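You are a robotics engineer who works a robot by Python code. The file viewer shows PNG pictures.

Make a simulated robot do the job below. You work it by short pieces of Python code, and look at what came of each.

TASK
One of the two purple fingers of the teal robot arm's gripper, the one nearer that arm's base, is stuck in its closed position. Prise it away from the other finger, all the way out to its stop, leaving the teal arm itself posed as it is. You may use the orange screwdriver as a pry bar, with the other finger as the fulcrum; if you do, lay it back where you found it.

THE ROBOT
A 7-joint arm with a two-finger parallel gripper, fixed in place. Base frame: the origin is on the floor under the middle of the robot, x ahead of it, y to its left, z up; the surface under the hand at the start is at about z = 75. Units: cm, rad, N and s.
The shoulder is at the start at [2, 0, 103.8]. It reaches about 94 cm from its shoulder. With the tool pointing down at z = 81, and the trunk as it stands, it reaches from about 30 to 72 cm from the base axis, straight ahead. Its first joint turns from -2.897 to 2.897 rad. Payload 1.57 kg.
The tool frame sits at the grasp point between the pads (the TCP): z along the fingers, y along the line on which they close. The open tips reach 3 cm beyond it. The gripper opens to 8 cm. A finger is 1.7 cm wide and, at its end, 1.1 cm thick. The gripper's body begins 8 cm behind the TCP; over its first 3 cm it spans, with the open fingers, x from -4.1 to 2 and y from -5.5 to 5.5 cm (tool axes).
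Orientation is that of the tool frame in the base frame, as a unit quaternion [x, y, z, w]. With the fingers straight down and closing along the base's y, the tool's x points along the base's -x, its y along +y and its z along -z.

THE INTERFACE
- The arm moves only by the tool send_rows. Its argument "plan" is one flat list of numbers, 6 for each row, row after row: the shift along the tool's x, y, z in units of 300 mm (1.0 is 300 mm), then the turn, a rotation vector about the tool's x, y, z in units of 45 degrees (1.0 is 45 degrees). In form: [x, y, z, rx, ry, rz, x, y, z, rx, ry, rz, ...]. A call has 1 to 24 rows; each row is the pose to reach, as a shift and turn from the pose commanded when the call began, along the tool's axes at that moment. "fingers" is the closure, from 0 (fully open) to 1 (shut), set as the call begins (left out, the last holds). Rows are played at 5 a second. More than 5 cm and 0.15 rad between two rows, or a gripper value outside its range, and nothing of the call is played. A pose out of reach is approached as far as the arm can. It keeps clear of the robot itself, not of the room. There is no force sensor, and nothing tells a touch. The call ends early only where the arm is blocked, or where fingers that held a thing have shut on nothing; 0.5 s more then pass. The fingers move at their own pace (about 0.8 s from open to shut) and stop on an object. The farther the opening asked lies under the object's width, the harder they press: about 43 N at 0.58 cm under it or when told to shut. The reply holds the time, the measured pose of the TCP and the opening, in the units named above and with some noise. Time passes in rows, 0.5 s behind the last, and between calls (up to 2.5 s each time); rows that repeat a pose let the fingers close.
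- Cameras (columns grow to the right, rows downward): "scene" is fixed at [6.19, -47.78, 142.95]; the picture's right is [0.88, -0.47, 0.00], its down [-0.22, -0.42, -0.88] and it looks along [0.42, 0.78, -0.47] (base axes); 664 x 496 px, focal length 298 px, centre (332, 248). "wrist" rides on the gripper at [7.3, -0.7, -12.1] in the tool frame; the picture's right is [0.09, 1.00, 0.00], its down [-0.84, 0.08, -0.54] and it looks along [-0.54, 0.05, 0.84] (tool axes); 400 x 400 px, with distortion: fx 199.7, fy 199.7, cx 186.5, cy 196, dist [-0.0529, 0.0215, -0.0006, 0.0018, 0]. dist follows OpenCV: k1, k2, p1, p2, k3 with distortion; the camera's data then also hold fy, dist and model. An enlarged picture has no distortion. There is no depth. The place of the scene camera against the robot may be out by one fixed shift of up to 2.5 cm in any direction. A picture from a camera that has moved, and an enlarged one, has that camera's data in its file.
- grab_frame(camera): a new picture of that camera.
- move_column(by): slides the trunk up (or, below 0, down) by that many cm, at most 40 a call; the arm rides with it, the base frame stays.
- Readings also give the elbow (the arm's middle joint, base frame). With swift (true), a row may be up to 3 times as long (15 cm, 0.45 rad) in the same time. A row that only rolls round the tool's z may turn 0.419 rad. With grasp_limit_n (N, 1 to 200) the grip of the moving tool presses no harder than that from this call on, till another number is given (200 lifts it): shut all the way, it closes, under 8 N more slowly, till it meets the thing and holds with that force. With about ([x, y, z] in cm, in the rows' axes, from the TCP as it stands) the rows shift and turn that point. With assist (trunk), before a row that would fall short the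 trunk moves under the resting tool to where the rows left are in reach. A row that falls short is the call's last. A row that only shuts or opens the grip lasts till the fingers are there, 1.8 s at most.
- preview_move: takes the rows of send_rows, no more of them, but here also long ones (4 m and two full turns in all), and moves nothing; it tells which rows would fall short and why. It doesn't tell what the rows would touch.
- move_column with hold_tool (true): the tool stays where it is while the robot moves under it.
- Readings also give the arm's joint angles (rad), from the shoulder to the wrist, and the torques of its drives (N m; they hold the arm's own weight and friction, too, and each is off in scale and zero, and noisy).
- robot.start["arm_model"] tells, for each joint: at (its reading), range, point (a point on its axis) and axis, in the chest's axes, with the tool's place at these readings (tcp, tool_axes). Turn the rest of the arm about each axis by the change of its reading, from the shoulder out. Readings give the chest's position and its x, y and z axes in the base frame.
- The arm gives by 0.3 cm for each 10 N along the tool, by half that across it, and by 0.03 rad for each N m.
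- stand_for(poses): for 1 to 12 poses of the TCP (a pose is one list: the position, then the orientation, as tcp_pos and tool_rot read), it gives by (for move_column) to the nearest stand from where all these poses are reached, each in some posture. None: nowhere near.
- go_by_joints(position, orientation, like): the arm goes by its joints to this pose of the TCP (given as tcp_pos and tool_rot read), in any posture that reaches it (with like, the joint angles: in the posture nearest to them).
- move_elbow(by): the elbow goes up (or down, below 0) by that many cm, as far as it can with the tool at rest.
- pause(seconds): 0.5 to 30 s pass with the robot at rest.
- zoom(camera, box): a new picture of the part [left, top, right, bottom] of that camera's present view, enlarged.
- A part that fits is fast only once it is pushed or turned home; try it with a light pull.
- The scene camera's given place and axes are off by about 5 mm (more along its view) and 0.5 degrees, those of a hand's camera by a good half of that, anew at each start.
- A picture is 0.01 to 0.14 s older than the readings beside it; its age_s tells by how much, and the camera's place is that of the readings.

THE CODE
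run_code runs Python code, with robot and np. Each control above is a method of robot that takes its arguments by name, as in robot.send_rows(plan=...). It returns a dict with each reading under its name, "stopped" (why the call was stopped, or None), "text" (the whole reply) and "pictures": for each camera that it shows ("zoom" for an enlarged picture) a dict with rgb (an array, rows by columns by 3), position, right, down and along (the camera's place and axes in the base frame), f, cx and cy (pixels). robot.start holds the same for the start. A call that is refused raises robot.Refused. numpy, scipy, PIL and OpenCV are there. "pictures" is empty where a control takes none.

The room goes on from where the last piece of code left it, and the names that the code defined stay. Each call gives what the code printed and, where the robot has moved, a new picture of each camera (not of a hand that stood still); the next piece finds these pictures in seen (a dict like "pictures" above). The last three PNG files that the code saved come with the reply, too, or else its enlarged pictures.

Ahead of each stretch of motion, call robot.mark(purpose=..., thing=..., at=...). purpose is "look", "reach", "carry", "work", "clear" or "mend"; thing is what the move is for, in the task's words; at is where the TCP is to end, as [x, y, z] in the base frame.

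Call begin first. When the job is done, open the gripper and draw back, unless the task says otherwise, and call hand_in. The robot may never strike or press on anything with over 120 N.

Request:
begin()

```text
The code runs in /workdir/runs/start0.
time_s: 0.0
tcp_pos: [40.31, 26.48, 117.83]
tool_rot: [0.0, 1.0, 0.0, 0.0]
opening: 8.0
joint angles: [-0.583, 0.223, 0.028, 1.384, -0.005, 1.532, 0.609]
joint torques: [-0.8, -11.12, 0.31, -7.22, -0.04, 0.13, 0.11]
elbow: [11.38, 6.44, 138.22]
trunk travel left (down, up): [-5.3, 6.2]
chest position: [-0.12, 0.0, 103.78]
chest axes: [[1.0, 0.0004, 0.0], [-0.0004, 1.0, 0.0], [0.0, 0.0, 1.0]]
at 0 s; pictures: scene, wrist
```

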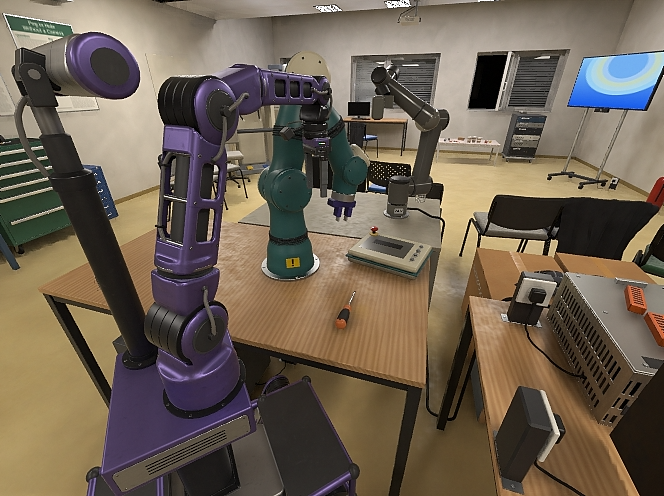

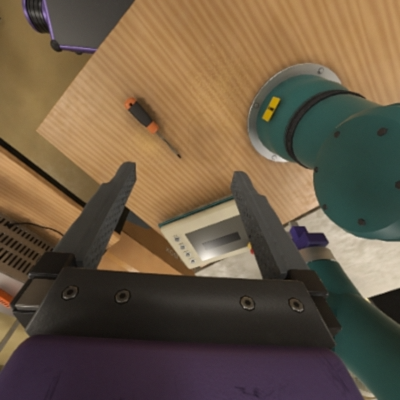

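```python
print(robot.start.keys())
print(robot.start['arm_model'])
for k,v in robot.start['pictures'].items():
    print(k,{a:b for a,b in v.items() if a!='rgb'})
z1=robot.zoom(camera='scene',box=[300,160,390,240])
z2=robot.zoom(camera='scene',box=[300,270,390,340])
z3=robot.zoom(camera='wrist',box=[260,200,360,300])
print(z1['text'])
```

```text
dict_keys(['stopped', 'text', 'time_s', 'tcp_pos', 'tool_rot', 'opening', 'joint angles', 'joint torques', 'elbow', 'trunk travel left (down, up)', 'chest position', 'chest axes', 'pictures', 'arm_model'])
{'at': [-0.58259, 0.22358, 0.02723, 1.38492, -0.00611, 1.5331, 0.60912], 'range': [[-2.86234, 2.86234], [-1.46608, 2.05949], [-2.56563, 2.56563], [0.03491, 2.56563], [-2.86234, 2.86234], [-2.00713, 2.00713], [-3.00197, 3.00197]], 'point': [[2.0, 0.0, -15.0], [2.0, 0.0, 0.0], [4.0, 1.32, 10.53], [11.54, 6.41, 34.31], [20.84, 12.87, 37.48], [40.34, 26.48, 36.59], [40.34, 26.48, 29.59]], 'axis': [[0.0, 0.0, -1.0], [-0.5502, 0.835, 0.0], [0.1852, 0.122, 0.9751], [-0.5722, 0.8201, 0.006], [0.8194, 0.572, -0.0376], [-0.5724, 0.82, 0.0], [0.0001, 0.0, -1.0]], 'slides': [False, False, False, False, False, False, False], 'tcp': [40.35, 26.48, 14.09], 'tool_axes': [[-1.0, -0.0004, -0.0001], [-0.0004, 1.0, 0.0], [0.0001, 0.0, -1.0]]}
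scene {'position': array([  6.19, -47.78, 142.95]), 'right': array([ 0.8814, -0.4723,  0.    ]), 'down': array([-0.2238, -0.4177, -0.8806]), 'along': array([ 0.4159,  0.7762, -0.4739]), 'f': 298.0, 'cx': 332.0, 'cy': 248.0, 'age_s': 0.085}
wrist {'position': array([ 33.04,  25.74, 129.93]), 'right': array([-0.0924,  0.9957,  0.001 ]), 'down': array([0.8366, 0.0771, 0.5425]), 'along': array([ 0.54  ,  0.0509, -0.8401]), 'f': 199.7, 'cx': 186.5, 'cy': 196.0, 'fy': 199.7, 'dist': array([-0.0529,  0.0215, -0.0006,  0.0018,  0.    ]), 'model': 'radial', 'age_s': 0.025}
6.20 times; it has an f, cx and cy of its own
at 0 s; pictures: 002_zoom.png, 003_zoom.png, 004_zoom.png
```

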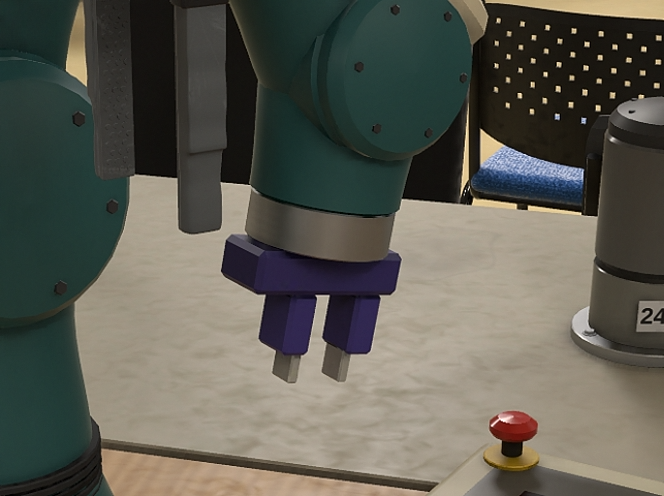

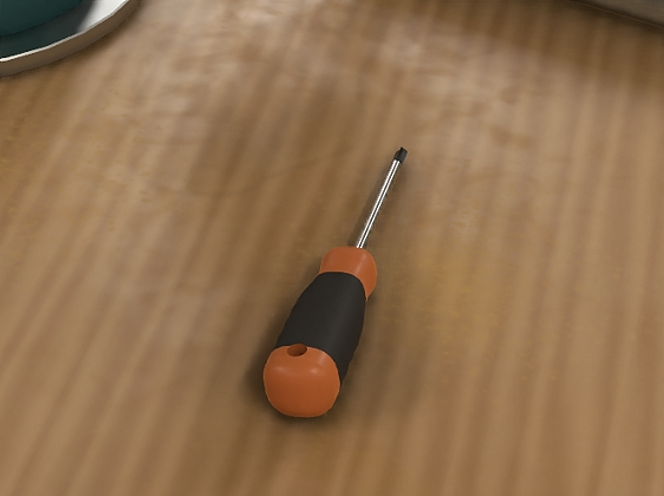

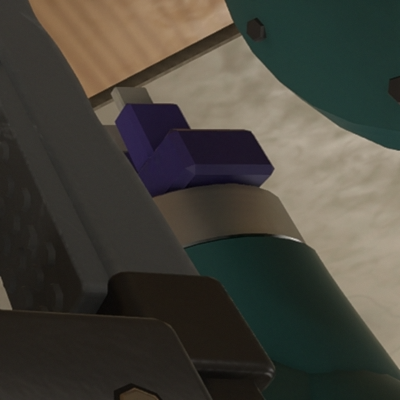

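```python
from PIL import Image
import cv2
from scipy.spatial.transform import Rotation as Rot
def Z(cam,box):
    return robot.zoom(camera=cam,box=box)['pictures']['zoom']
def ray(p,u,v):
    if 'dist' in p and p.get('dist') is not None:
        K=np.array([[p['f'],0,p['cx']],[0,p.get('fy',p['f']),p['cy']],[0,0,1]])
        x,y=cv2.undistortPoints(np.array([[[u,v]]],float),K,np.array(p['dist'])).ravel()
    else:
        x=(u-p['cx'])/p['f'];y=(v-p['cy'])/p['f']
    d=x*np.array(p['right'])+y*np.array(p['down'])+np.array(p['along'])
    return np.array(p['position'],float),d/np.linalg.norm(d)
def onz(p,u,v,z):
    o,d=ray(p,u,v);return o+d*(z-o[2])/d[2]
def tri(*rs):
    A=np.zeros((3,3));b=np.zeros(3)
    for o,d in rs:
        M=np.eye(3)-np.outer(d,d);A+=M;b+=M@o
    x=np.linalg.solve(A,b)
    return x,[round(float(np.linalg.norm(np.cross(x-o,d))),2) for o,d in rs]
def proj(p,X):
    d=np.array(X,float)-p['position'];z=d@p['along']
    x=d@p['right']/z;y=d@p['down']/z
    if p.get('dist') is not None:
        k1,k2,p1,p2,k3=p['dist'];r2=x*x+y*y;f=1+k1*r2+k2*r2*r2+k3*r2**3
        x,y=x*f+2*p1*x*y+p2*(r2+2*x*x),y*f+p1*(r2+2*y*y)+2*p2*x*y
    return np.array([p['f']*x+p['cx'],p['f']*y+p['cy']])
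np.set_printoptions(precision=3,suppress=True)
S1=z1['pictures']['zoom'];S2=z2['pictures']['zoom'];W1=z3['pictures']['zoom']
for p in (S1,S2,W1): print({a:b for a,b in p.items() if a!='rgb'})
W2=Z('wrist',[110,85,195,170])
S3=Z('scene',[230,40,450,290])
W3=Z('wrist',[230,40,400,260])
```

```text
{'position': array([  6.19, -47.78, 142.95]), 'right': array([ 0.881, -0.472,  0.   ]), 'down': array([-0.224, -0.418, -0.881]), 'along': array([ 0.416,  0.776, -0.474]), 'f': 1847.7, 'cx': 251.4, 'cy': 545.6, 'age_s': 0.085}
{'position': array([  6.19, -47.78, 142.95]), 'right': array([ 0.881, -0.472,  0.   ]), 'down': array([-0.224, -0.418, -0.881]), 'along': array([ 0.416,  0.776, -0.474]), 'f': 2111.6, 'cx': 239.9, 'cy': -155.9, 'age_s': 0.085}
{'position': array([ 33.04,  25.74, 129.93]), 'right': array([-0.092,  0.996,  0.001]), 'down': array([0.837, 0.077, 0.542]), 'along': array([ 0.54 ,  0.051, -0.84 ]), 'f': 764.4, 'cx': -282.9, 'cy': -13.1, 'age_s': 0.025}
at 0 s; pictures: 005_zoom.png, 006_zoom.png, 007_zoom.png
```

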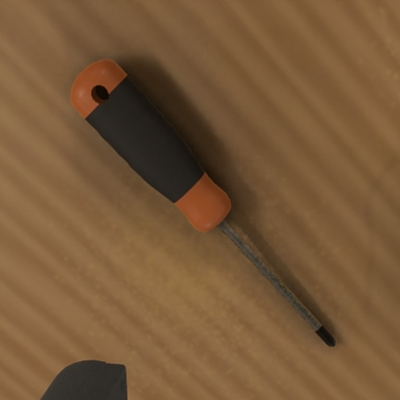

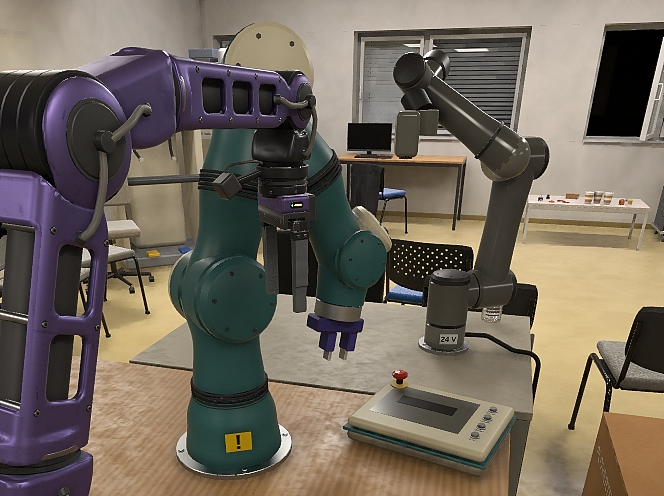

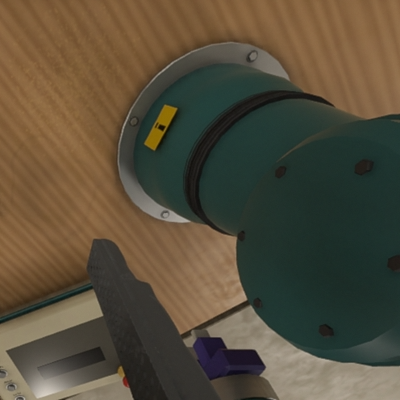

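```python
print('tip',tri(ray(S2,402,149),ray(W2,333,345)))
print('hole',tri(ray(S2,296,350),ray(W2,100,93)))
print('black start',tri(ray(S2,397,161),ray(W2,319,328)))
print('label',tri(ray(S3,239,441),ray(W3,161,128)))
print('estop',tri(ray(S3,400,375),ray(W3,121,373)))
print('fingertip',tri(ray(S1,286,380),ray(W1,130,89)))
print('body corner',tri(ray(S1,222,272),ray(W1,250,131)),tri(ray(S1,255,294),ray(W1,170,131)),tri(ray(S1,228,236),ray(W1,273,170)))
sc=robot.start['pictures']['scene'];wr=robot.start['pictures']['wrist']
print('table corner',tri(ray(sc,425,386),ray(wr,37,130)))
print(onz(sc,425,386,75),onz(wr,37,130,75))
S4=Z('scene',[322,188,366,228]);W4=Z('wrist',[280,215,340,275])
S5=Z('scene',[300,130,350,205])
```

```text
tip (array([54.723, 25.999, 77.651]), [0.42, 0.42])
hole (array([41.406, 13.362, 79.872]), [0.29, 0.29])
black start (array([53.736, 25.055, 77.829]), [0.5, 0.5])
label (array([38.7  , 44.311, 84.88 ]), [0.17, 0.17])
estop (array([78.684, 49.525, 87.113]), [1.07, 1.07])
fingertip (array([63.534, 55.375, 92.089]), [0.66, 0.66])
body corner (array([ 59.133,  56.274, 100.448]), [0.61, 0.61]) (array([ 59.631,  52.325, 100.158]), [0.49, 0.49]) (array([ 59.615,  56.309, 102.807]), [0.63, 0.63])
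table corner (array([ 50.914, -14.279,  75.122]), [0.4, 0.4])
[ 51.454 -14.227  75.   ] [ 50.556 -14.141  75.   ]
at 0 s; pictures: 008_zoom.png, 009_zoom.png, 010_zoom.png
```

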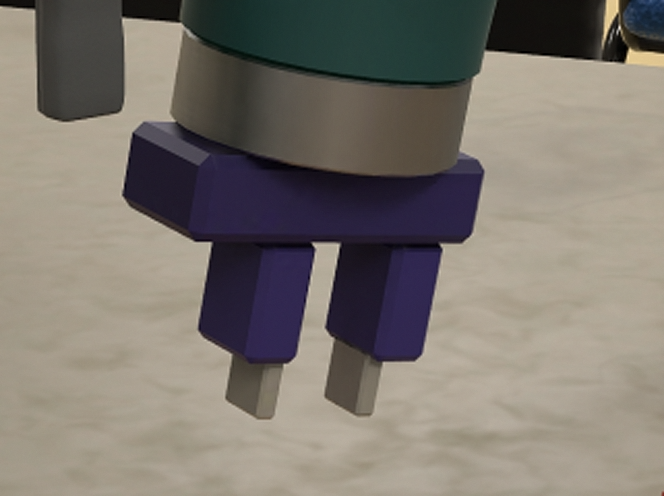

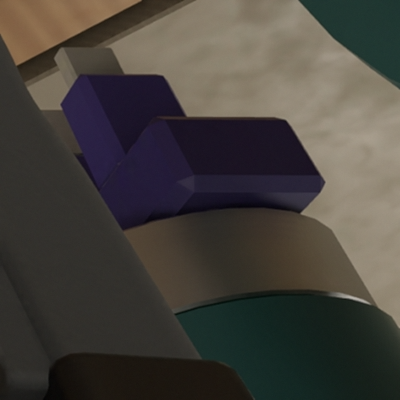

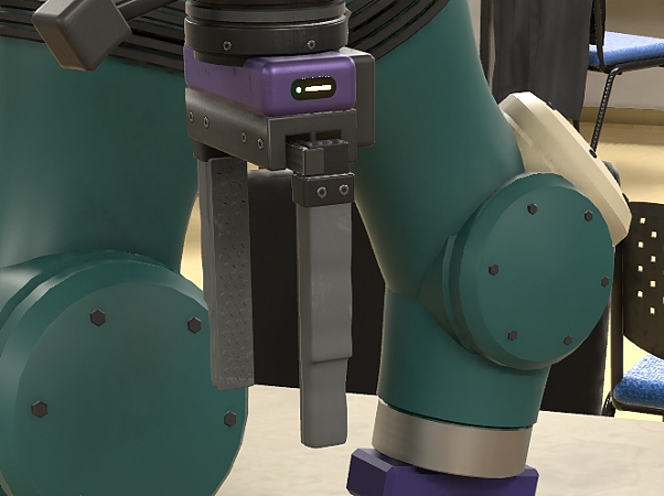

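```python
S6=Z('scene',[250,155,330,220])
S7=Z('scene',[250,225,330,285])
S8=Z('scene',[340,215,440,285])
```

```text
at 0 s; pictures: 011_zoom.png, 012_zoom.png, 013_zoom.png
```

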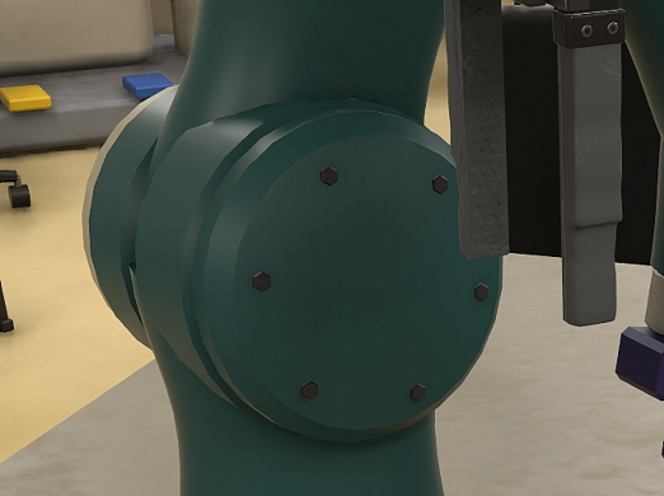

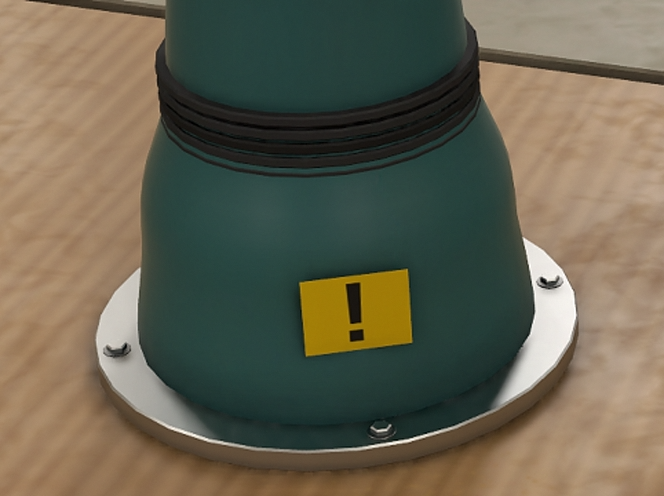

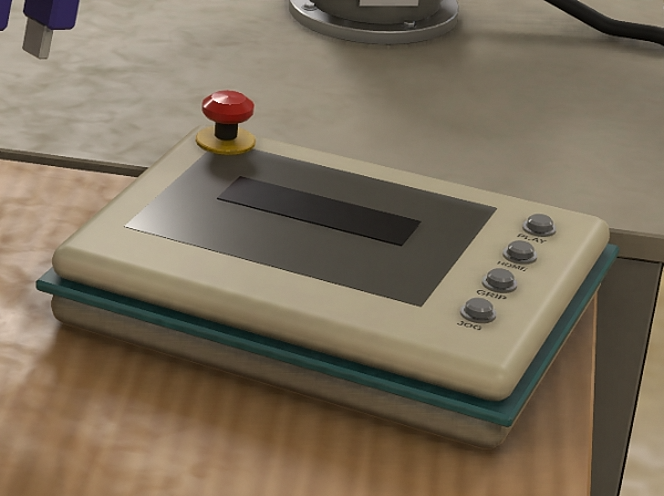

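```python
W6=Z('wrist',[305,120,400,235])
W7=Z('wrist',[240,55,350,165])
W8=Z('wrist',[155,180,260,280])
```

```text
at 0 s; pictures: 014_zoom.png, 015_zoom.png, 016_zoom.png
```

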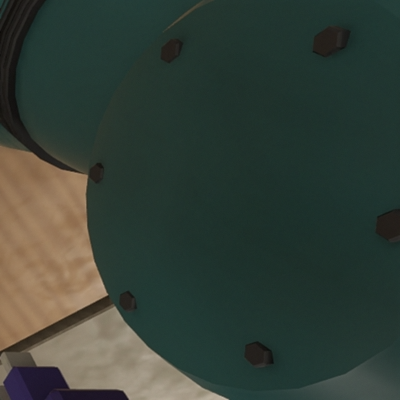

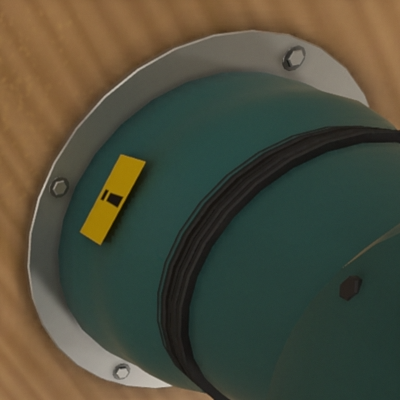

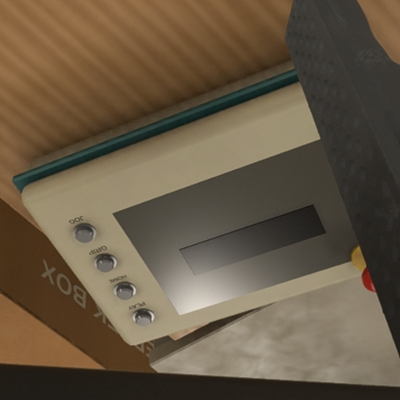

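```python
from scipy.optimize import least_squares
st0=robot.start
def pose(r): return np.array(r['tcp_pos'],float),Rot.from_quat(r['tool_rot']).as_matrix()
P0,R0=pose(st0)
for p in (W1,W2,W3,W4,W6,W7,W8,wr): p['cam']='w';p['R']=R0;p['view']=0
for p in (S1,S2,S3,S4,S5,S6,S7,S8,sc): p['cam']='s'
def corr(p,c):
    q=dict(p)
    if p['cam']=='s':
        dR=Rot.from_rotvec(c[3:6]).as_matrix();q['position']=p['position']+c[0:3]
    else:
        dR=Rot.from_rotvec(p['R']@c[9:12]).as_matrix();q['position']=p['position']+p['R']@c[6:9]
    for k in('right','down','along'):q[k]=dR@p[k]
    return q
LM={
'bTL':[(S6,329,175),(W6,393,226)],'bTR':[(S6,440,185),(W6,258,355)],'bL':[(S6,262,282),(W6,329,41)],
'bR':[(S6,481,292),(W6,127,300)],'bBL':[(S6,309,391),(W6,171,49)],'bBR':[(S6,418,393),(W6,96,172)],
'f1':[(S7,117,347),(W7,295,57)],'f2':[(S7,381,427),(W7,59,186)],'f3':[(S7,549,279),(W7,121,371)],
'lTL':[(S7,300,282),(W7,145,162)],'lTR':[(S7,408,269),(W7,101,244)],'lBL':[(S7,305,356),(W7,121,154)],'lBR':[(S7,412,342),(W7,80,231)],
'jog':[(S8,478,305),(W8,84,233)],'grip':[(S8,500,275),(W8,105,263)],'home':[(S8,521,247),(W8,124,291)],'play':[(S8,540,220),(W8,143,318)],
's1':[(S8,420,306),(W8,113,212)],'s2':[(S8,497,208),(W8,179,315)],'i1':[(S8,403,246),(W8,179,248)],'i2':[(S8,421,221),(W8,195,275)],'i3':[(S8,217,198),(W8,313,204)],'i4':[(S8,241,176),(W8,326,232)],
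'tip':[(S2,403,149),(W2,333,345)],'hole':[(S2,296,350),(W2,100,93)],
}
known=[(S6,591,324,[40.31,21.38,114.83]),(S6,486,257,[40.31,30.48,114.83])]
def BA(LM,known):
    names=list(LM)
    X0=np.array([tri(*[ray(*o) for o in LM[n]])[0] for n in names])
    def res(x):
        c=x[:12];X=x[12:].reshape(-1,3);r=[]
        for n,Xi in zip(names,X):
            for p,u,v in LM[n]:
                r+=list((proj(corr(p,c),Xi)-[u,v])/p['f']/(0.0007 if p['cam']=='s' else 0.0015))
        for p,u,v,Xi in known: r+=list((proj(corr(p,c),Xi)-[u,v])/p['f']/0.002)
        r+=list(c[:3]/1.5)+list(c[3:6]/0.007)+list(c[6:9]/0.25)+list(c[9:12]/0.004)
        return np.array(r)
    s=least_squares(res,np.r_[np.zeros(12),X0.ravel()])
    return s.x[:12],dict(zip(names,s.x[12:].reshape(-1,3))),s
C,X,s=BA(LM,known)
print(C,s.cost)
for n in X:print(n,X[n])
def T(*obs): return tri(*[ray(corr(p,C),u,v) for p,u,v in obs])
print('pad far-bottom',T((S4,226,394),(W4,110,48)),'pad near-bottom',T((S4,258,418),(W4,63,47)))
print('finger far-bottom',T((S4,199,328),(W4,163,75)),'near',T((S4,246,358),(W4,80,75)))
print('body far-bottom',T((S4,123,194),(W4,286,120)),'near',T((S4,186,231),(W4,165,119)))
print('body far-top',T((S4,133,135),(W4,322,176)),'near',T((S4,198,167),(W4,194,176)))
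```

```text
[-0.312 -0.321 -1.875 -0.     0.001  0.003  0.163  0.053  0.042  0.001
  0.001  0.001] 4.987625586053224
bTL [ 39.864  46.091 114.378]
bTR [ 45.37   46.707 113.084]
bL [ 36.186  45.535 110.239]
bR [ 46.948  46.22  107.945]
bBL [ 37.872  45.272 104.968]
bBR [ 43.31   45.624 103.805]
f1 [29.987 56.79  76.268]
f2 [38.813 43.74  76.439]
f3 [51.778 52.654 76.309]
lTL [36.226 45.953 83.897]
lTR [41.034 44.831 83.845]
lBL [36.203 46.026 79.871]
lBR [41.023 44.78  79.914]
jog [81.653 27.041 81.362]
grip [85.313 29.221 81.352]
home [88.912 31.323 81.367]
play [92.557 33.54  81.362]
s1 [79.404 29.461 80.704]
s2 [92.345 37.128 80.727]
i1 [83.383 35.895 80.684]
i2 [86.504 37.843 80.847]
i3 [76.749 46.884 80.77 ]
i4 [80.073 48.857 80.729]
tip [54.889 26.137 75.494]
hole [41.165 13.053 78.034]
pad far-bottom (array([63.796, 57.675, 90.133]), [0.01, 0.01]) pad near-bottom (array([64.183, 56.015, 89.775]), [0.01, 0.01])
finger far-bottom (array([63.073, 58.35 , 92.523]), [0.01, 0.01]) near (array([63.208, 55.057, 92.605]), [0.07, 0.07])
body far-bottom (array([60.39 , 58.821, 97.774]), [0.01, 0.01]) near (array([60.642, 54.634, 97.798]), [0.06, 0.06])
body far-top (array([61.04 , 59.241, 99.666]), [0.05, 0.05]) near (array([61.152, 54.729, 99.926]), [0.07, 0.07])
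at 0 s; pictures: none, as the robot has not moved
```

```python
def show(p,box,name,scale=3,gamma=0.6,pts=(),lines=(),grid=20):
    im=p['rgb'][box[1]:box[3],box[0]:box[2]].astype(float)/255
    im=(np.clip(im,0,1)**gamma*255).astype(np.uint8)
    im=cv2.resize(im,None,fx=scale,fy=scale,interpolation=cv2.INTER_CUBIC).copy()
    f=lambda q:(int(round((q[0]-box[0])*scale)),int(round((q[1]-box[1])*scale)))
    if grid:
        for u in range((box[0]//grid+1)*grid,box[2],grid):
            x=f((u,0))[0];cv2.line(im,(x,0),(x,8),(255,255,0),1);cv2.putText(im,str(u),(x-12,20),0,0.35,(255,255,0),1)
        for v in range((box[1]//grid+1)*grid,box[3],grid):
            y=f((0,v))[1];cv2.line(im,(0,y),(8,y),(255,255,0),1);cv2.putText(im,str(v),(10,y+4),0,0.35,(255,255,0),1)
    for a,b in lines: cv2.line(im,f(a),f(b),(0,255,0),1,cv2.LINE_AA)
    for q in pts: cv2.circle(im,f(q),2,(255,0,0),-1)
    Image.fromarray(im).save(name)
show(S4,[100,100,500,430],'a.png',scale=3)
show(W4,[30,30,340,250],'b.png',scale=3)
S9=Z('scene',[235,110,335,170]);S9['cam']='s'
show(S9,[0,0,664,496],'c.png',scale=1.5,grid=50)
```

```text
at 0 s; pictures: a.png, b.png, c.png
```

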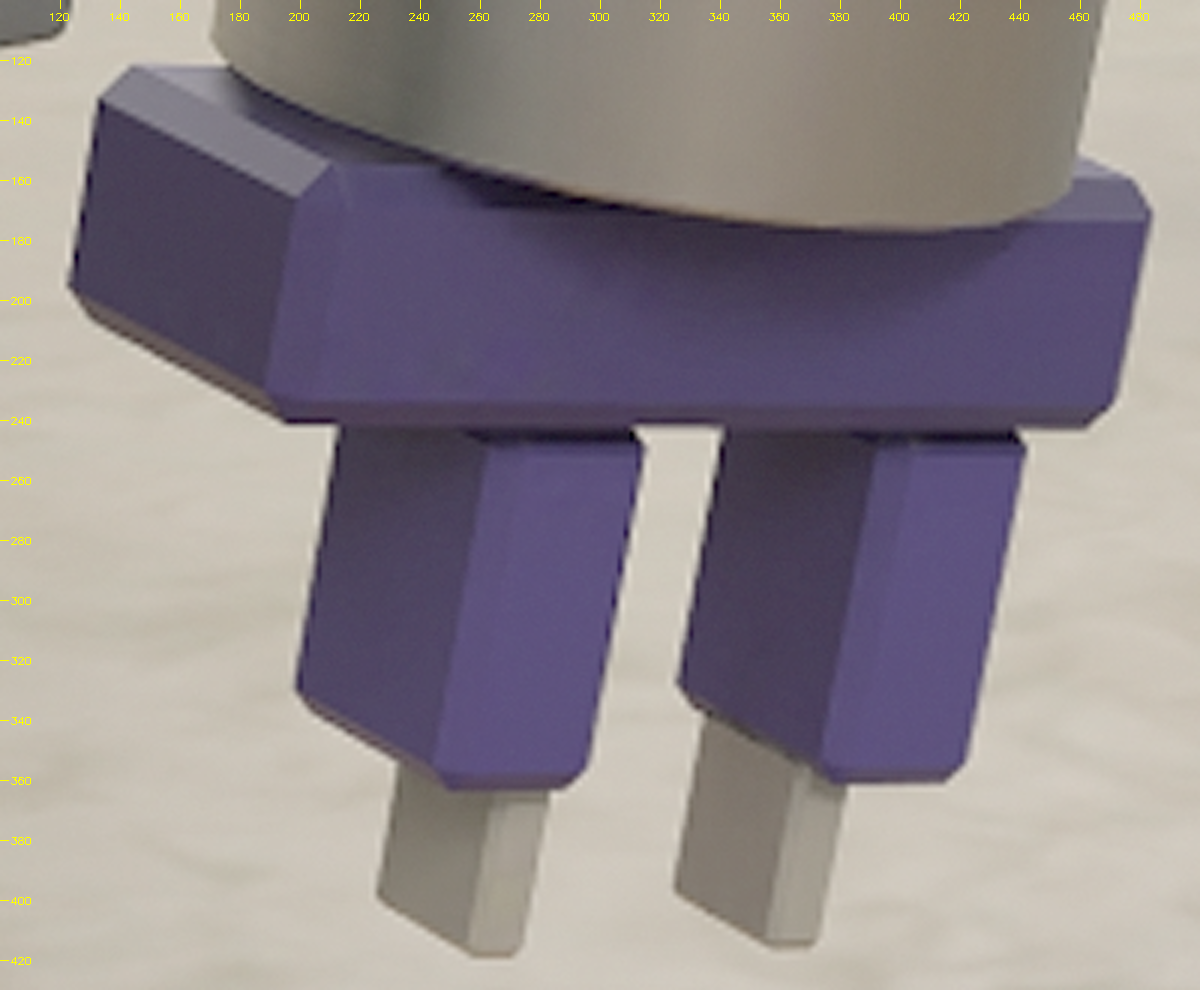

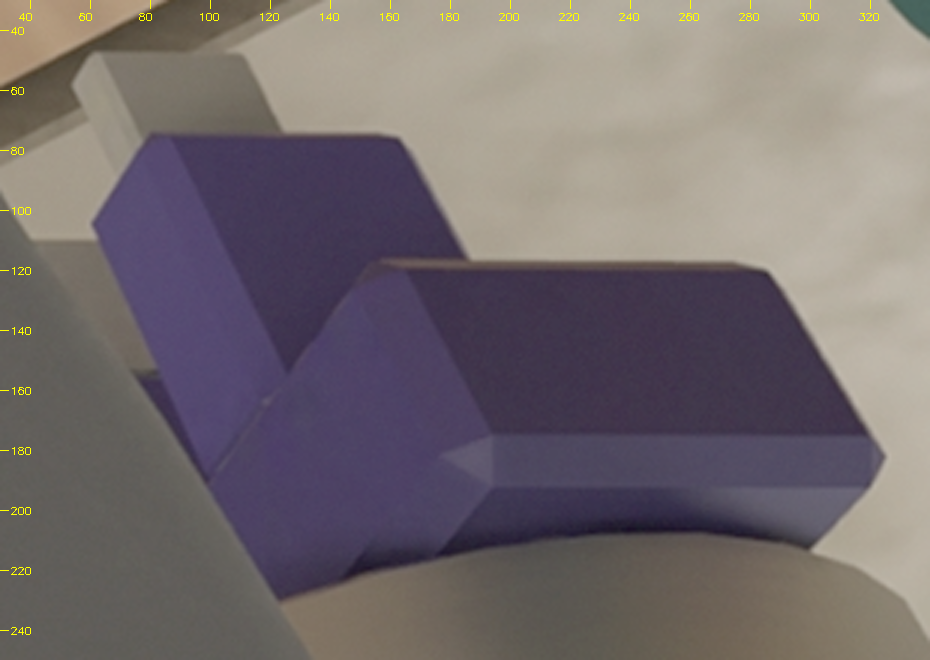

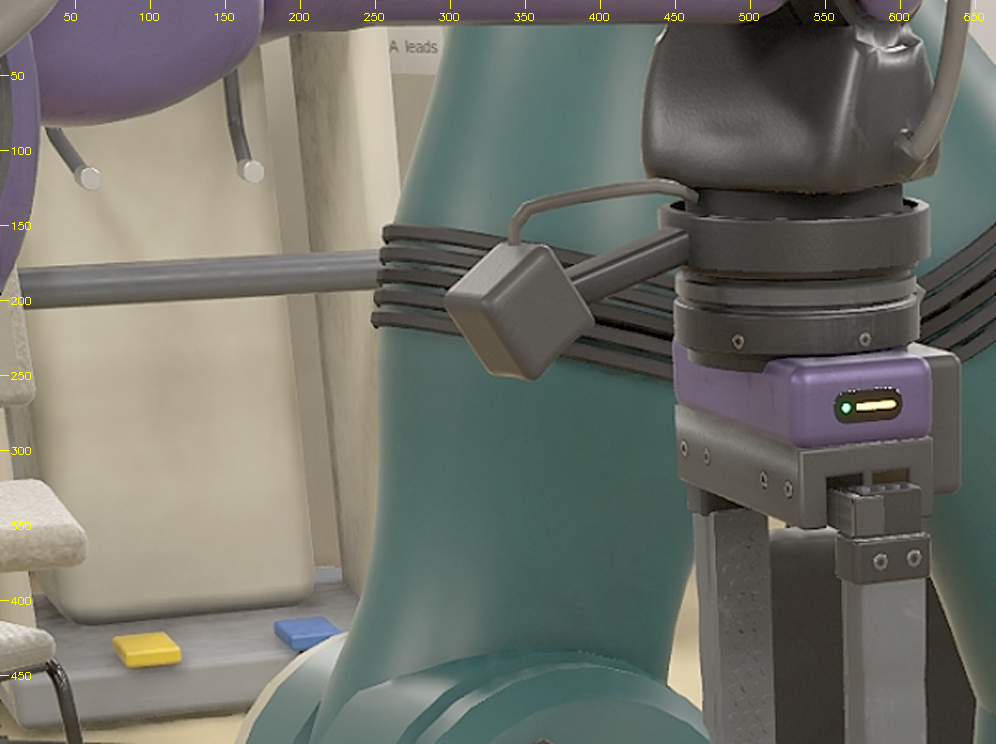

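```python
# params: origin(3), yaw, pitch, A,B,H,cb, g,t,w,h,cf, slide
def gframe(m): return m[:3],Rot.from_euler('ZY',m[3:5]).as_matrix()
def gpts(m,sl=0):
    A,B,H,cb,g,t,w,h,cf,top=m[5:15]
    return {
    'b_ft':[-A,B-cb,H-cb],'b_fb':[-A,B-cb,cb],'b_nt':[-A,-B+cb,H-cb],'b_nb':[-A,-B+cb,cb],
    'b_et':[A-cb,-B,H-cb],'b_eb':[A-cb,-B,cb],'b_Tn':[-A+cb,-B+cb,H],'b_Tf':[-A+cb,B-cb,H],
    '1_fb':[-g/2-t-sl,w/2-cf,-h+cf],'1_nb':[-g/2-t-sl,-w/2+cf,-h+cf],'1_nt':[-g/2-t-sl,-w/2+cf,-top-cf],
    '1_et':[-g/2-cf-sl,-w/2,-top-cf],'1_eb':[-g/2-cf-sl,-w/2,-h+cf],
    '2_fb':[g/2,w/2-cf,-h+cf],'2_nb':[g/2,-w/2+cf,-h+cf],'2_nt':[g/2,-w/2+cf,-top-cf],
    '2_et':[g/2+t-cf,-w/2,-top-cf],'2_eb':[g/2+t-cf,-w/2,-h+cf]}
GO=[(S4,'b_ft',133,133.3),(S4,'b_fb',123,195),(S4,'b_nt',198,165.7),(S4,'b_nb',188.3,230.7),(S4,'b_et',483,173),(S4,'b_eb',471,234),(S4,'b_Tn',210.7,154),(S4,'b_Tf',145,122),
(S4,'1_fb',199,329.3),(S4,'1_nb',245.3,355),(S4,'1_nt',262,248.3),(S4,'1_et',314.7,249),(S4,'1_eb',296,356),
(S4,'2_fb',326,327.7),(S4,'2_nb',373.3,353.3),(S4,'2_nt',392.3,249),(S4,'2_et',441.7,250),(S4,'2_eb',421.7,354.3),
(W4,'b_nb',166.7,120),(W4,'b_fb',286,120.7),(W4,'b_nt',194.7,175),(W4,'b_ft',319.3,175),(W4,'b_Tn',194.3,192.5),(W4,'b_Tf',319.3,192),(W4,'1_nb',87.7,75.7),(W4,'1_fb',162.7,76.3),(W4,'1_eb',61,104.7)]
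def gres(m):
    o,R=gframe(m);P=gpts(m);r=[]
    for p,n,u,v in GO: r+=list(proj(corr(p,C),o+R@np.array(P[n]))-[u,v])
    return np.array(r)
s=least_squares(gres,[66,57,97,0.07,0.1,6,2.5,3,0.4,3,2,3.5,5,0.2,0.1])
M=s.x;print(M,np.degrees(M[3:5]),np.abs(s.fun).max(),s.fun.std())
o,R=gframe(M)
# pads
def onplane(p,u,v,o,n):
    a,d=ray(corr(p,C),u,v);return a+d*((o-a)@n)/(d@n)
print(R.T@(T((S4,226,398),(W4,111,48))[0]-o),R.T@(T((S4,255.5,416),(W4,65,47))[0]-o))
for u,v in[(273,417),(355,413),(372,413)]:print(R.T@(onplane(S4,u,v,o-R[:,1]*1.1,R[:,1])-o))
# screwdriver
Wc=corr(W2,C);Sc=corr(S2,C)
print('tip',X['tip'],'black',T((S2,397,161),(W2,319,328)))
for z in(76.3,76.6):
  print(z,'butt',onz(Wc,85,67,z),'front',onz(Wc,221,224,z),'sides',onz(Wc,86,119,z),onz(Wc,127,77,z),onz(Wc,125,162,z),onz(Wc,168,126,z))
```

```text
[66.776 56.782 96.23  -0.047  0.124  5.968  2.633  3.199  0.488  3.557
  1.371  2.244  3.39  -0.89   1.23 ] [-2.68   7.117] 19.383525921320654 7.182594007358299
[-2.056  1.007 -6.664] [-1.835 -0.881 -6.639]
[-1.269 -1.1   -6.633]
[ 2.01  -1.1   -6.672]
[ 2.704 -1.1   -6.712]
tip [54.889 26.137 75.494] black (array([53.837, 25.161, 75.709]), [0.04, 0.04])
76.3 butt [40.271 11.898 76.3  ] front [47.808 19.13  76.3  ] sides [42.842 11.772 76.3  ] [40.551 14.085 76.3  ] [44.888 13.778 76.3  ] [42.791 16.201 76.3  ]
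76.6 butt [40.229 11.976 76.6  ] front [47.725 19.167 76.6  ] sides [42.786 11.851 76.6  ] [40.508 14.15  76.6  ] [44.821 13.845 76.6  ] [42.735 16.254 76.6  ]
at 0 s; pictures: none, as the robot has not moved
```

```python
def gpts(m,sl=0):
    A,B,H,cb,g,t,w,h,cf,top,e=m[5:16]
    return {
    'b_ft':[e-A,B-cb,H-cb],'b_fb':[e-A,B-cb,cb],'b_nt':[e-A,-B+cb,H-cb],'b_nb':[e-A,-B+cb,cb],
    'b_et':[e+A-cb,-B,H-cb],'b_eb':[e+A-cb,-B,cb],'b_Tn':[e-A+cb,-B+cb,H],'b_Tf':[e-A+cb,B-cb,H],
    '1_fb':[-g/2-t-sl,w/2-cf,-h+cf],'1_nb':[-g/2-t-sl,-w/2+cf,-h+cf],'1_nt':[-g/2-t-sl,-w/2+cf,-top-cf],
    '1_et':[-g/2-cf-sl,-w/2,-top-cf],'1_eb':[-g/2-cf-sl,-w/2,-h+cf],
    '2_fb':[g/2,w/2-cf,-h+cf],'2_nb':[g/2,-w/2+cf,-h+cf],'2_nt':[g/2,-w/2+cf,-top-cf],
    '2_et':[g/2+t-cf,-w/2,-top-cf],'2_eb':[g/2+t-cf,-w/2,-h+cf]}
s=least_squares(gres,[66,57,97,0.07,0.1,6,2.5,3,0.4,3,2,3.5,5,0.2,0.1,-1])
M=s.x;print(M,np.degrees(M[3:5]),np.abs(s.fun).max(),s.fun.std())
o,R=gframe(M)
print(R.T@(T((S4,226,398),(W4,111,48))[0]-o),R.T@(T((S4,255.5,416),(W4,65,47))[0]-o))
for u,v in[(273,417),(355,413),(372,413)]:print(R.T@(onplane(S4,u,v,o-R[:,1]*1.0,R[:,1])-o))
show(W2,[50,40,360,360],'a.png',scale=3)
show(S2,[230,120,450,440],'b.png',scale=3)
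```

```text
[67.883 57.336 95.882  0.077  0.198  6.052  2.465  2.994  0.404  3.254
  2.255  3.485  4.558  0.29   0.138 -1.521] [ 4.439 11.341] 2.1842854974198644 0.8664503727907185
[-2.608  0.888 -6.653] [-2.621 -1.014 -6.658]
[-1.858 -1.    -6.729]
[ 1.722 -1.    -6.682]
[ 2.485 -1.    -6.704]
at 0 s; pictures: a.png, b.png
```

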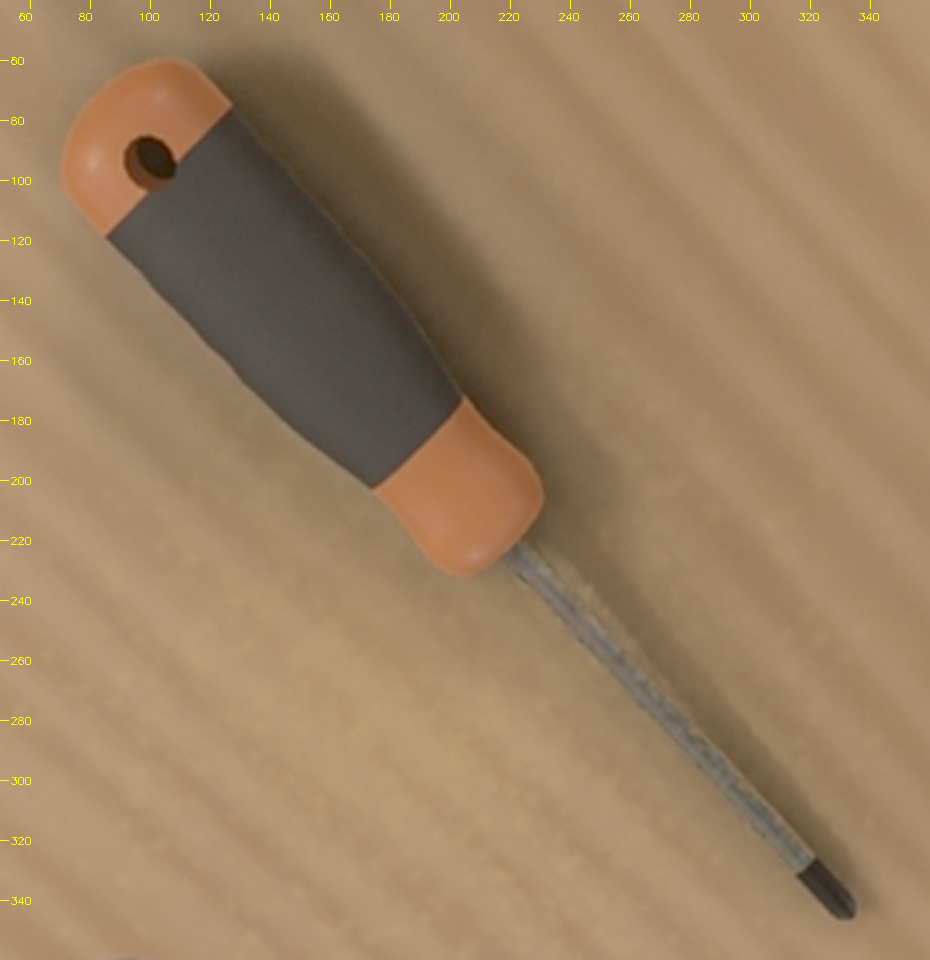

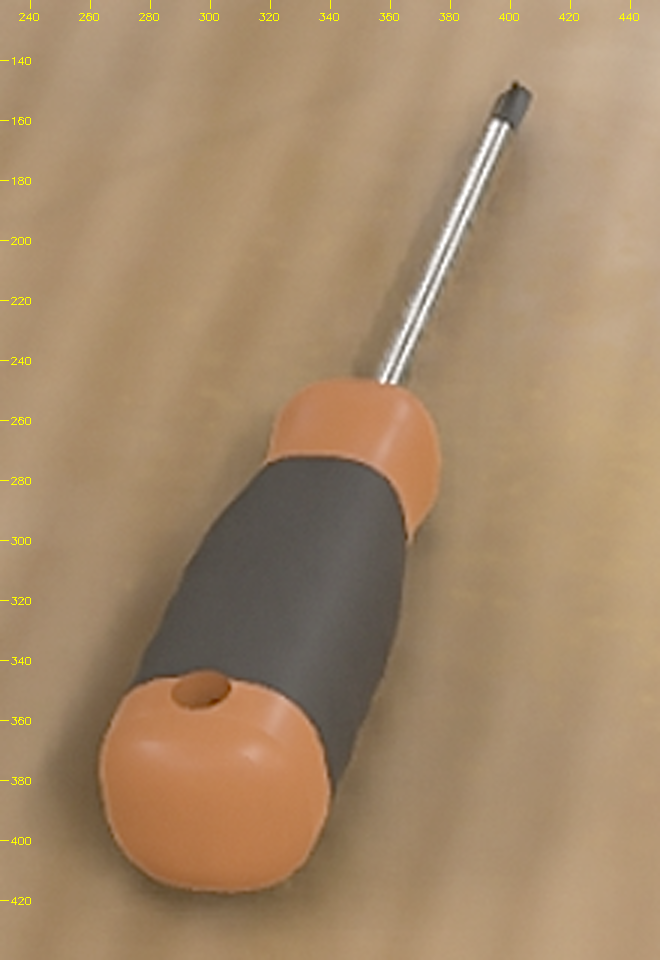

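```python
am=st0['arm_model'];Q0=np.array(am['at']);RNG=np.array(am['range']);AP=np.array(am['point']);AX=np.array(am['axis']);AX/=np.linalg.norm(AX,axis=1)[:,None]
def fk(q,chest=np.array([-0.12,0,103.78])):
    Rr=np.eye(3);t=np.zeros(3);pts=[];axs=[]
    for i in range(7):
        pts.append(Rr@AP[i]+t+chest);axs.append(Rr@AX[i])
        Ri=Rot.from_rotvec(AX[i]*(q[i]-Q0[i])).as_matrix()
        t=t+Rr@(AP[i]-Ri@AP[i]);Rr=Rr@Ri
    return Rr@np.array(am['tcp'])+t+chest,Rr@np.array(am['tool_axes']).T,np.array(pts),np.array(axs)
def sdcyl(P,a,b,r):
    a=np.array(a,float);b=np.array(b,float);L=np.linalg.norm(b-a);d=(b-a)/L
    s=(P-a)@d;rad=np.linalg.norm(P-a-np.outer(s,d),axis=1)-r;ax=np.maximum(-s,s-L)
    return np.minimum(np.maximum(rad,ax),0)+np.hypot(np.maximum(rad,0),np.maximum(ax,0))
GOo,GR=gframe(M)
wc=GOo+GR@np.array([-1.5,0,15.5])
print('teal wrist cover',onplane(S1,411,72,GOo-GR[:,1]*6,GR[:,1]),wc,'elbow',onplane(S3,268,62,GOo-GR[:,1]*7,GR[:,1]))
OBS={'shoulder':([41.6,45.7,109.1],[40.2,64,109.1],8.0),'col':([40.9,54.7,75],[40.9,54.7,109],7.8),'base':([40.9,54.7,75],[40.9,54.7,88],9.8),
'upper':([40.9,54.7,109],[50,55.5,141],7.5),'fore':([50,55.5,141],wc,6.3),'wrist':(wc-GR[:,1]*6.5,wc+GR[:,1]*6.5,6.2),'flange':(GOo+GR@np.array([-1.5,0,3]),wc,5.3)}
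def handpts(P,R):
    L=[];
    for x in(-4.1,2):
        for y in(-5.5,0,5.5):
            for z in(-8,-12.5):L.append([x,y,z,0])
    for z in(-13,-16):L.append([0,0,z,3.8])
    for z in(-19,-22.5):L.append([0,0,z,4.8])
    L.append([8,-0.7,-13.2,2.2])
    L=np.array(L);return P+L[:,:3]@R.T,L[:,3]
def clear(P,R):
    X_,r=handpts(P,R);out={}
    for k,(a,b,rr) in OBS.items():
        d=sdcyl(X_,a,b,rr)-r;out[k]=(round(d.min(),1),int(d.argmin()))
    k=min(out,key=lambda k:out[k][0]);return k,out[k]
def toolR(u,up,alpha,roll=0):
    u=u/np.linalg.norm(u);up=up-u*(up@u);up/=np.linalg.norm(up)
    up=Rot.from_rotvec(u*roll).apply(up)
    z=-up*np.cos(alpha)+u*np.sin(alpha);y=np.cross(up,u);x=np.cross(y,z)
    return np.c_[x,y,z]
rad=np.radians
for al in(25,30,35,40,45):
  for roll in(0,15,30):
    o_=[]
    for th,sl in((33,0),(62,3.3)):
        u=GR@np.array([np.sin(rad(th)),np.cos(rad(th)),0]);n=GR@np.array([-np.cos(rad(th)),np.sin(rad(th)),0])
        e=GOo+GR@np.array([-1.63-sl,-1.5,-2.6])-0.3*n
        Rt=toolR(u,GR[:,2],rad(al),rad(roll));P=e-8*u-2.1*Rt[:,2]
        wv=P-22.5*Rt[:,2]
        o_.append((wv.round(0),round(np.linalg.norm(wv-[1.9,0,108]),1),clear(P,Rt)))
    print(al,roll,o_)
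q=Q0.copy()
for e in(0.035,0.1,0.3,0.5,0.7):
    q[3]=e;print(e,np.linalg.norm(fk(q)[2][5]-fk(q)[2][1]))
```

```text
teal wrist cover [ 70.37   51.511 111.738] [ 69.456  57.458 111.374] elbow [ 49.034  48.852 145.445]
25 0 [(array([ 62.,  40., 117.]), np.float64(72.6), ('wrist', (np.float64(3.3), 2))), (array([ 52.,  46., 119.]), np.float64(68.7), ('upper', (np.float64(-0.1), 15)))]
25 15 [(array([ 67.,  37., 116.]), np.float64(75.0), ('wrist', (np.float64(3.0), 4))), (array([ 55.,  41., 118.]), np.float64(67.6), ('shoulder', (np.float64(1.8), 11)))]
25 30 [(array([ 71.,  34., 113.]), np.float64(77.3), ('wrist', (np.float64(2.9), 4))), (array([ 57.,  36., 115.]), np.float64(66.6), ('shoulder', (np.float64(3.5), 11)))]
30 0 [(array([ 61.,  38., 117.]), np.float64(70.7), ('wrist', (np.float64(4.1), 2))), (array([ 50.,  45., 119.]), np.float64(66.6), ('shoulder', (np.float64(-1.3), 14)))]
30 15 [(array([ 65.,  35., 115.]), np.float64(73.1), ('wrist', (np.float64(3.7), 4))), (array([ 53.,  40., 117.]), np.float64(65.6), ('shoulder', (np.float64(0.6), 11)))]
30 30 [(array([ 69.,  33., 112.]), np.float64(75.3), ('wrist', (np.float64(3.7), 4))), (array([ 55.,  36., 115.]), np.float64(64.5), ('shoulder', (np.float64(2.5), 11)))]
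35 0 [(array([ 60.,  36., 116.]), np.float64(68.8), ('wrist', (np.float64(5.0), 2))), (array([ 48.,  44., 118.]), np.float64(64.6), ('shoulder', (np.float64(-2.5), 14)))]
35 15 [(array([ 64.,  34., 114.]), np.float64(71.1), ('wrist', (np.float64(4.6), 4))), (array([ 51.,  39., 117.]), np.float64(63.5), ('shoulder', (np.float64(-0.5), 11)))]
35 30 [(array([ 68.,  32., 111.]), np.float64(73.3), ('wrist', (np.float64(4.6), 4))), (array([ 53.,  35., 114.]), np.float64(62.5), ('shoulder', (np.float64(1.6), 11)))]
40 0 [(array([ 59.,  35., 115.]), np.float64(67.0), ('wrist', (np.float64(5.9), 2))), (array([ 47.,  43., 117.]), np.float64(62.6), ('shoulder', (np.float64(-2.9), 11)))]
40 15 [(array([ 63.,  33., 113.]), np.float64(69.3), ('wrist', (np.float64(5.5), 4))), (array([ 49.,  39., 116.]), np.float64(61.6), ('shoulder', (np.float64(-1.4), 11)))]
40 30 [(array([ 66.,  30., 111.]), np.float64(71.3), ('wrist', (np.float64(5.4), 4))), (array([ 51.,  35., 114.]), np.float64(60.6), ('shoulder', (np.float64(1.2), 11)))]
45 0 [(array([ 58.,  34., 113.]), np.float64(65.3), ('wrist', (np.float64(6.9), 2))), (array([ 45.,  42., 116.]), np.float64(60.7), ('shoulder', (np.float64(-3.4), 11)))]
45 15 [(array([ 61.,  31., 112.]), np.float64(67.4), ('wrist', (np.float64(6.4), 4))), (array([ 48.,  38., 115.]), np.float64(59.8), ('shoulder', (np.float64(-1.2), 11)))]
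45 30 [(array([ 65.,  29., 110.]), np.float64(69.4), ('wrist', (np.float64(6.3), 4))), (array([ 49.,  34., 113.]), np.float64(58.8), ('shoulder', (np.float64(1.2), 11)))]
0.035 71.11213028092384
0.1 71.26814477240532
0.3 71.27589640130005
0.5 70.57162557669723
0.7 69.16237348593839
at 0 s; pictures: none, as the robot has not moved
```

```python
from scipy.spatial.transform import Slerp
CMD=[P0.copy(),R0.copy()]
def rows(poses,base=None):
    P,R=base or CMD;out=[]
    for p,r in poses: out+=list(R.T@(p-P)/30)+list(Rot.from_matrix(R.T@r).as_rotvec()/(np.pi/4))
    return [float(x) for x in out]
def lerp(a,b,s):
    return a[0]+(b[0]-a[0])*s,a[1]@Rot.from_rotvec(Rot.from_matrix(a[1].T@b[1]).as_rotvec()*s).as_matrix()
def ease(n): 
    t=np.arange(1,n+1)/n;return t*t*(3-2*t)
LOG=[]
def play(poses,**kw):
    r=robot.send_rows(plan=rows(poses),**kw)
    CMD[0],CMD[1]=poses[-1][0].copy(),poses[-1][1].copy()
    P,R=pose(r);LOG.append(r)
    print('stopped',r['stopped'],'| tcp',P,'err',P-CMD[0],'rot err deg',np.degrees(Rot.from_matrix(R@CMD[1].T).as_rotvec()),'open',r['opening'])
    print(' q',r['joint angles'],'tau',r['joint torques'],'chest',r['chest position'],'elbow',r['elbow'])
    return r
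butt=np.array([40.23,11.98,76.6]);tip=X['tip']
uh=(tip-butt)*[1,1,0];uh/=np.linalg.norm(uh)
Rg=toolR(uh,np.array([0,0,1.]),rad(37))
gp=butt+3.8*uh;gp[2]=76.55
Pg=gp-2.07*Rg[:,2]
Ppre=Pg-3*Rg[:,2]+[0,0,4]
def pry(th,sl,roll,D=8,al=40):
    u=GR@np.array([np.sin(rad(th)),np.cos(rad(th)),0]);n=GR@np.array([-np.cos(rad(th)),np.sin(rad(th)),0])
    e=GOo+GR@np.array([-1.63-sl,-1.5,-2.6])-0.3*n
    Rt=toolR(u,GR[:,2],rad(al),rad(roll));return e-D*u-2.1*Rt[:,2],Rt
for th,sl,ro,D in((33,0,15,8),(40,0,22,8),(50,1.3,36,8.3),(60,3,50,8.7),(63,3.8,52,9),(63,3.8,60,9)):
    p=pry(th,sl,ro,D);print(th,p[0],clear(*p),np.linalg.norm(p[0]-22.5*p[1][:,2]-[1.9,0,103.8]))
print(Pg,Ppre)
seq=[(Ppre,Rg),(Pg,Rg),(Pg+[0,0,8],Rg),pry(24,0,5,19),pry(32,0,12),pry(40,0,22),pry(50,1.3,36),pry(62,3.5,52,9)]
print(robot.preview_move(plan=rows(seq))['text'])
```

```text
33 [62.447 47.153 96.06 ] ('wrist', (np.float64(5.5), 4)) 69.69831466453552
40 [61.589 47.577 96.161] ('wrist', (np.float64(5.2), 4)) 68.5018971752026
50 [58.991 47.963 96.481] ('shoulder', (np.float64(6.0), 10)) 64.92531627038441
60 [55.899 48.53  96.818] ('shoulder', (np.float64(3.5), 10)) 59.91527877337835
63 [54.529 48.681 97.045] ('shoulder', (np.float64(2.2), 10)) 58.023082286322925
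63 [54.556 48.571 96.851] ('shoulder', (np.float64(3.3), 10)) 57.50504011400041
[42.067 13.754 78.203] [40.769 12.5   84.599]
every row is in reach
at 0 s; pictures: scene, wrist
```

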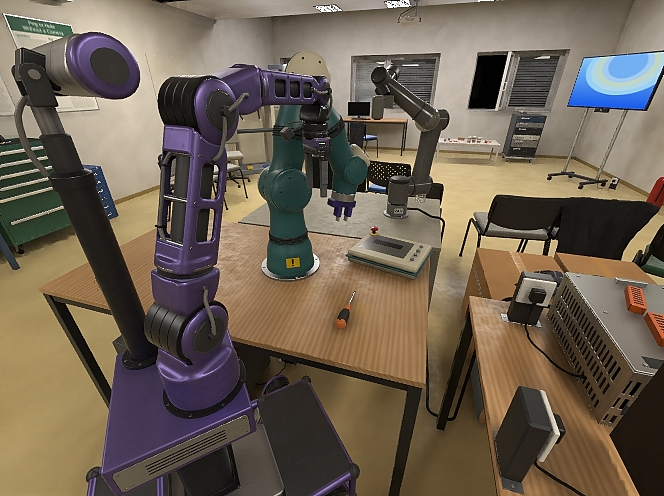

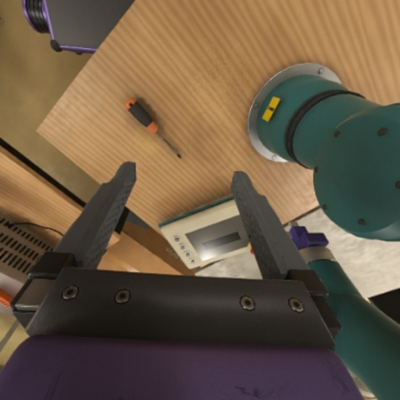

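```python
REF={'wrist':Z('scene',[325,140,385,200]),'elbow':Z('scene',[275,40,345,100])}
robot.mark(purpose='reach',thing='orange screwdriver',at=[float(x) for x in Pg])
a=(CMD[0].copy(),CMD[1].copy())
r1=play([lerp(a,(Ppre,Rg),s) for s in ease(14)],fingers=0.0)
def ZW(box,r):
    p=Z('wrist',box);p['cam']='w';p['R']=pose(r)[1];return p
def ZS(box):
    p=Z('scene',box);p['cam']='s';return p
def save(p,name,scale=2,gamma=0.8,**kw):
    h,w=p['rgb'].shape[:2];show(p,[0,0,w,h],name,scale=scale,gamma=gamma,grid=50,**kw)
A1=ZW([110,60,260,210],r1);A2=ZS([270,250,390,345])
save(A1,'a.png');save(A2,'b.png',1.5)
```

```text
stopped None | tcp [40.75 12.44 84.52] err [-0.019 -0.06  -0.079] rot err deg [-0.111  0.241  0.079] open 8.0
 q [0.503, 0.487, 0.656, 2.499, -0.489, -0.276, -0.241] tau [-1.1, -8.66, 2.33, -3.48, 0.01, -0.64, 0.13] chest [-0.12, 0.0, 103.76] elbow [19.95, -7.33, 134.32]
at 5 s; pictures: scene, wrist, a.png, b.png
```

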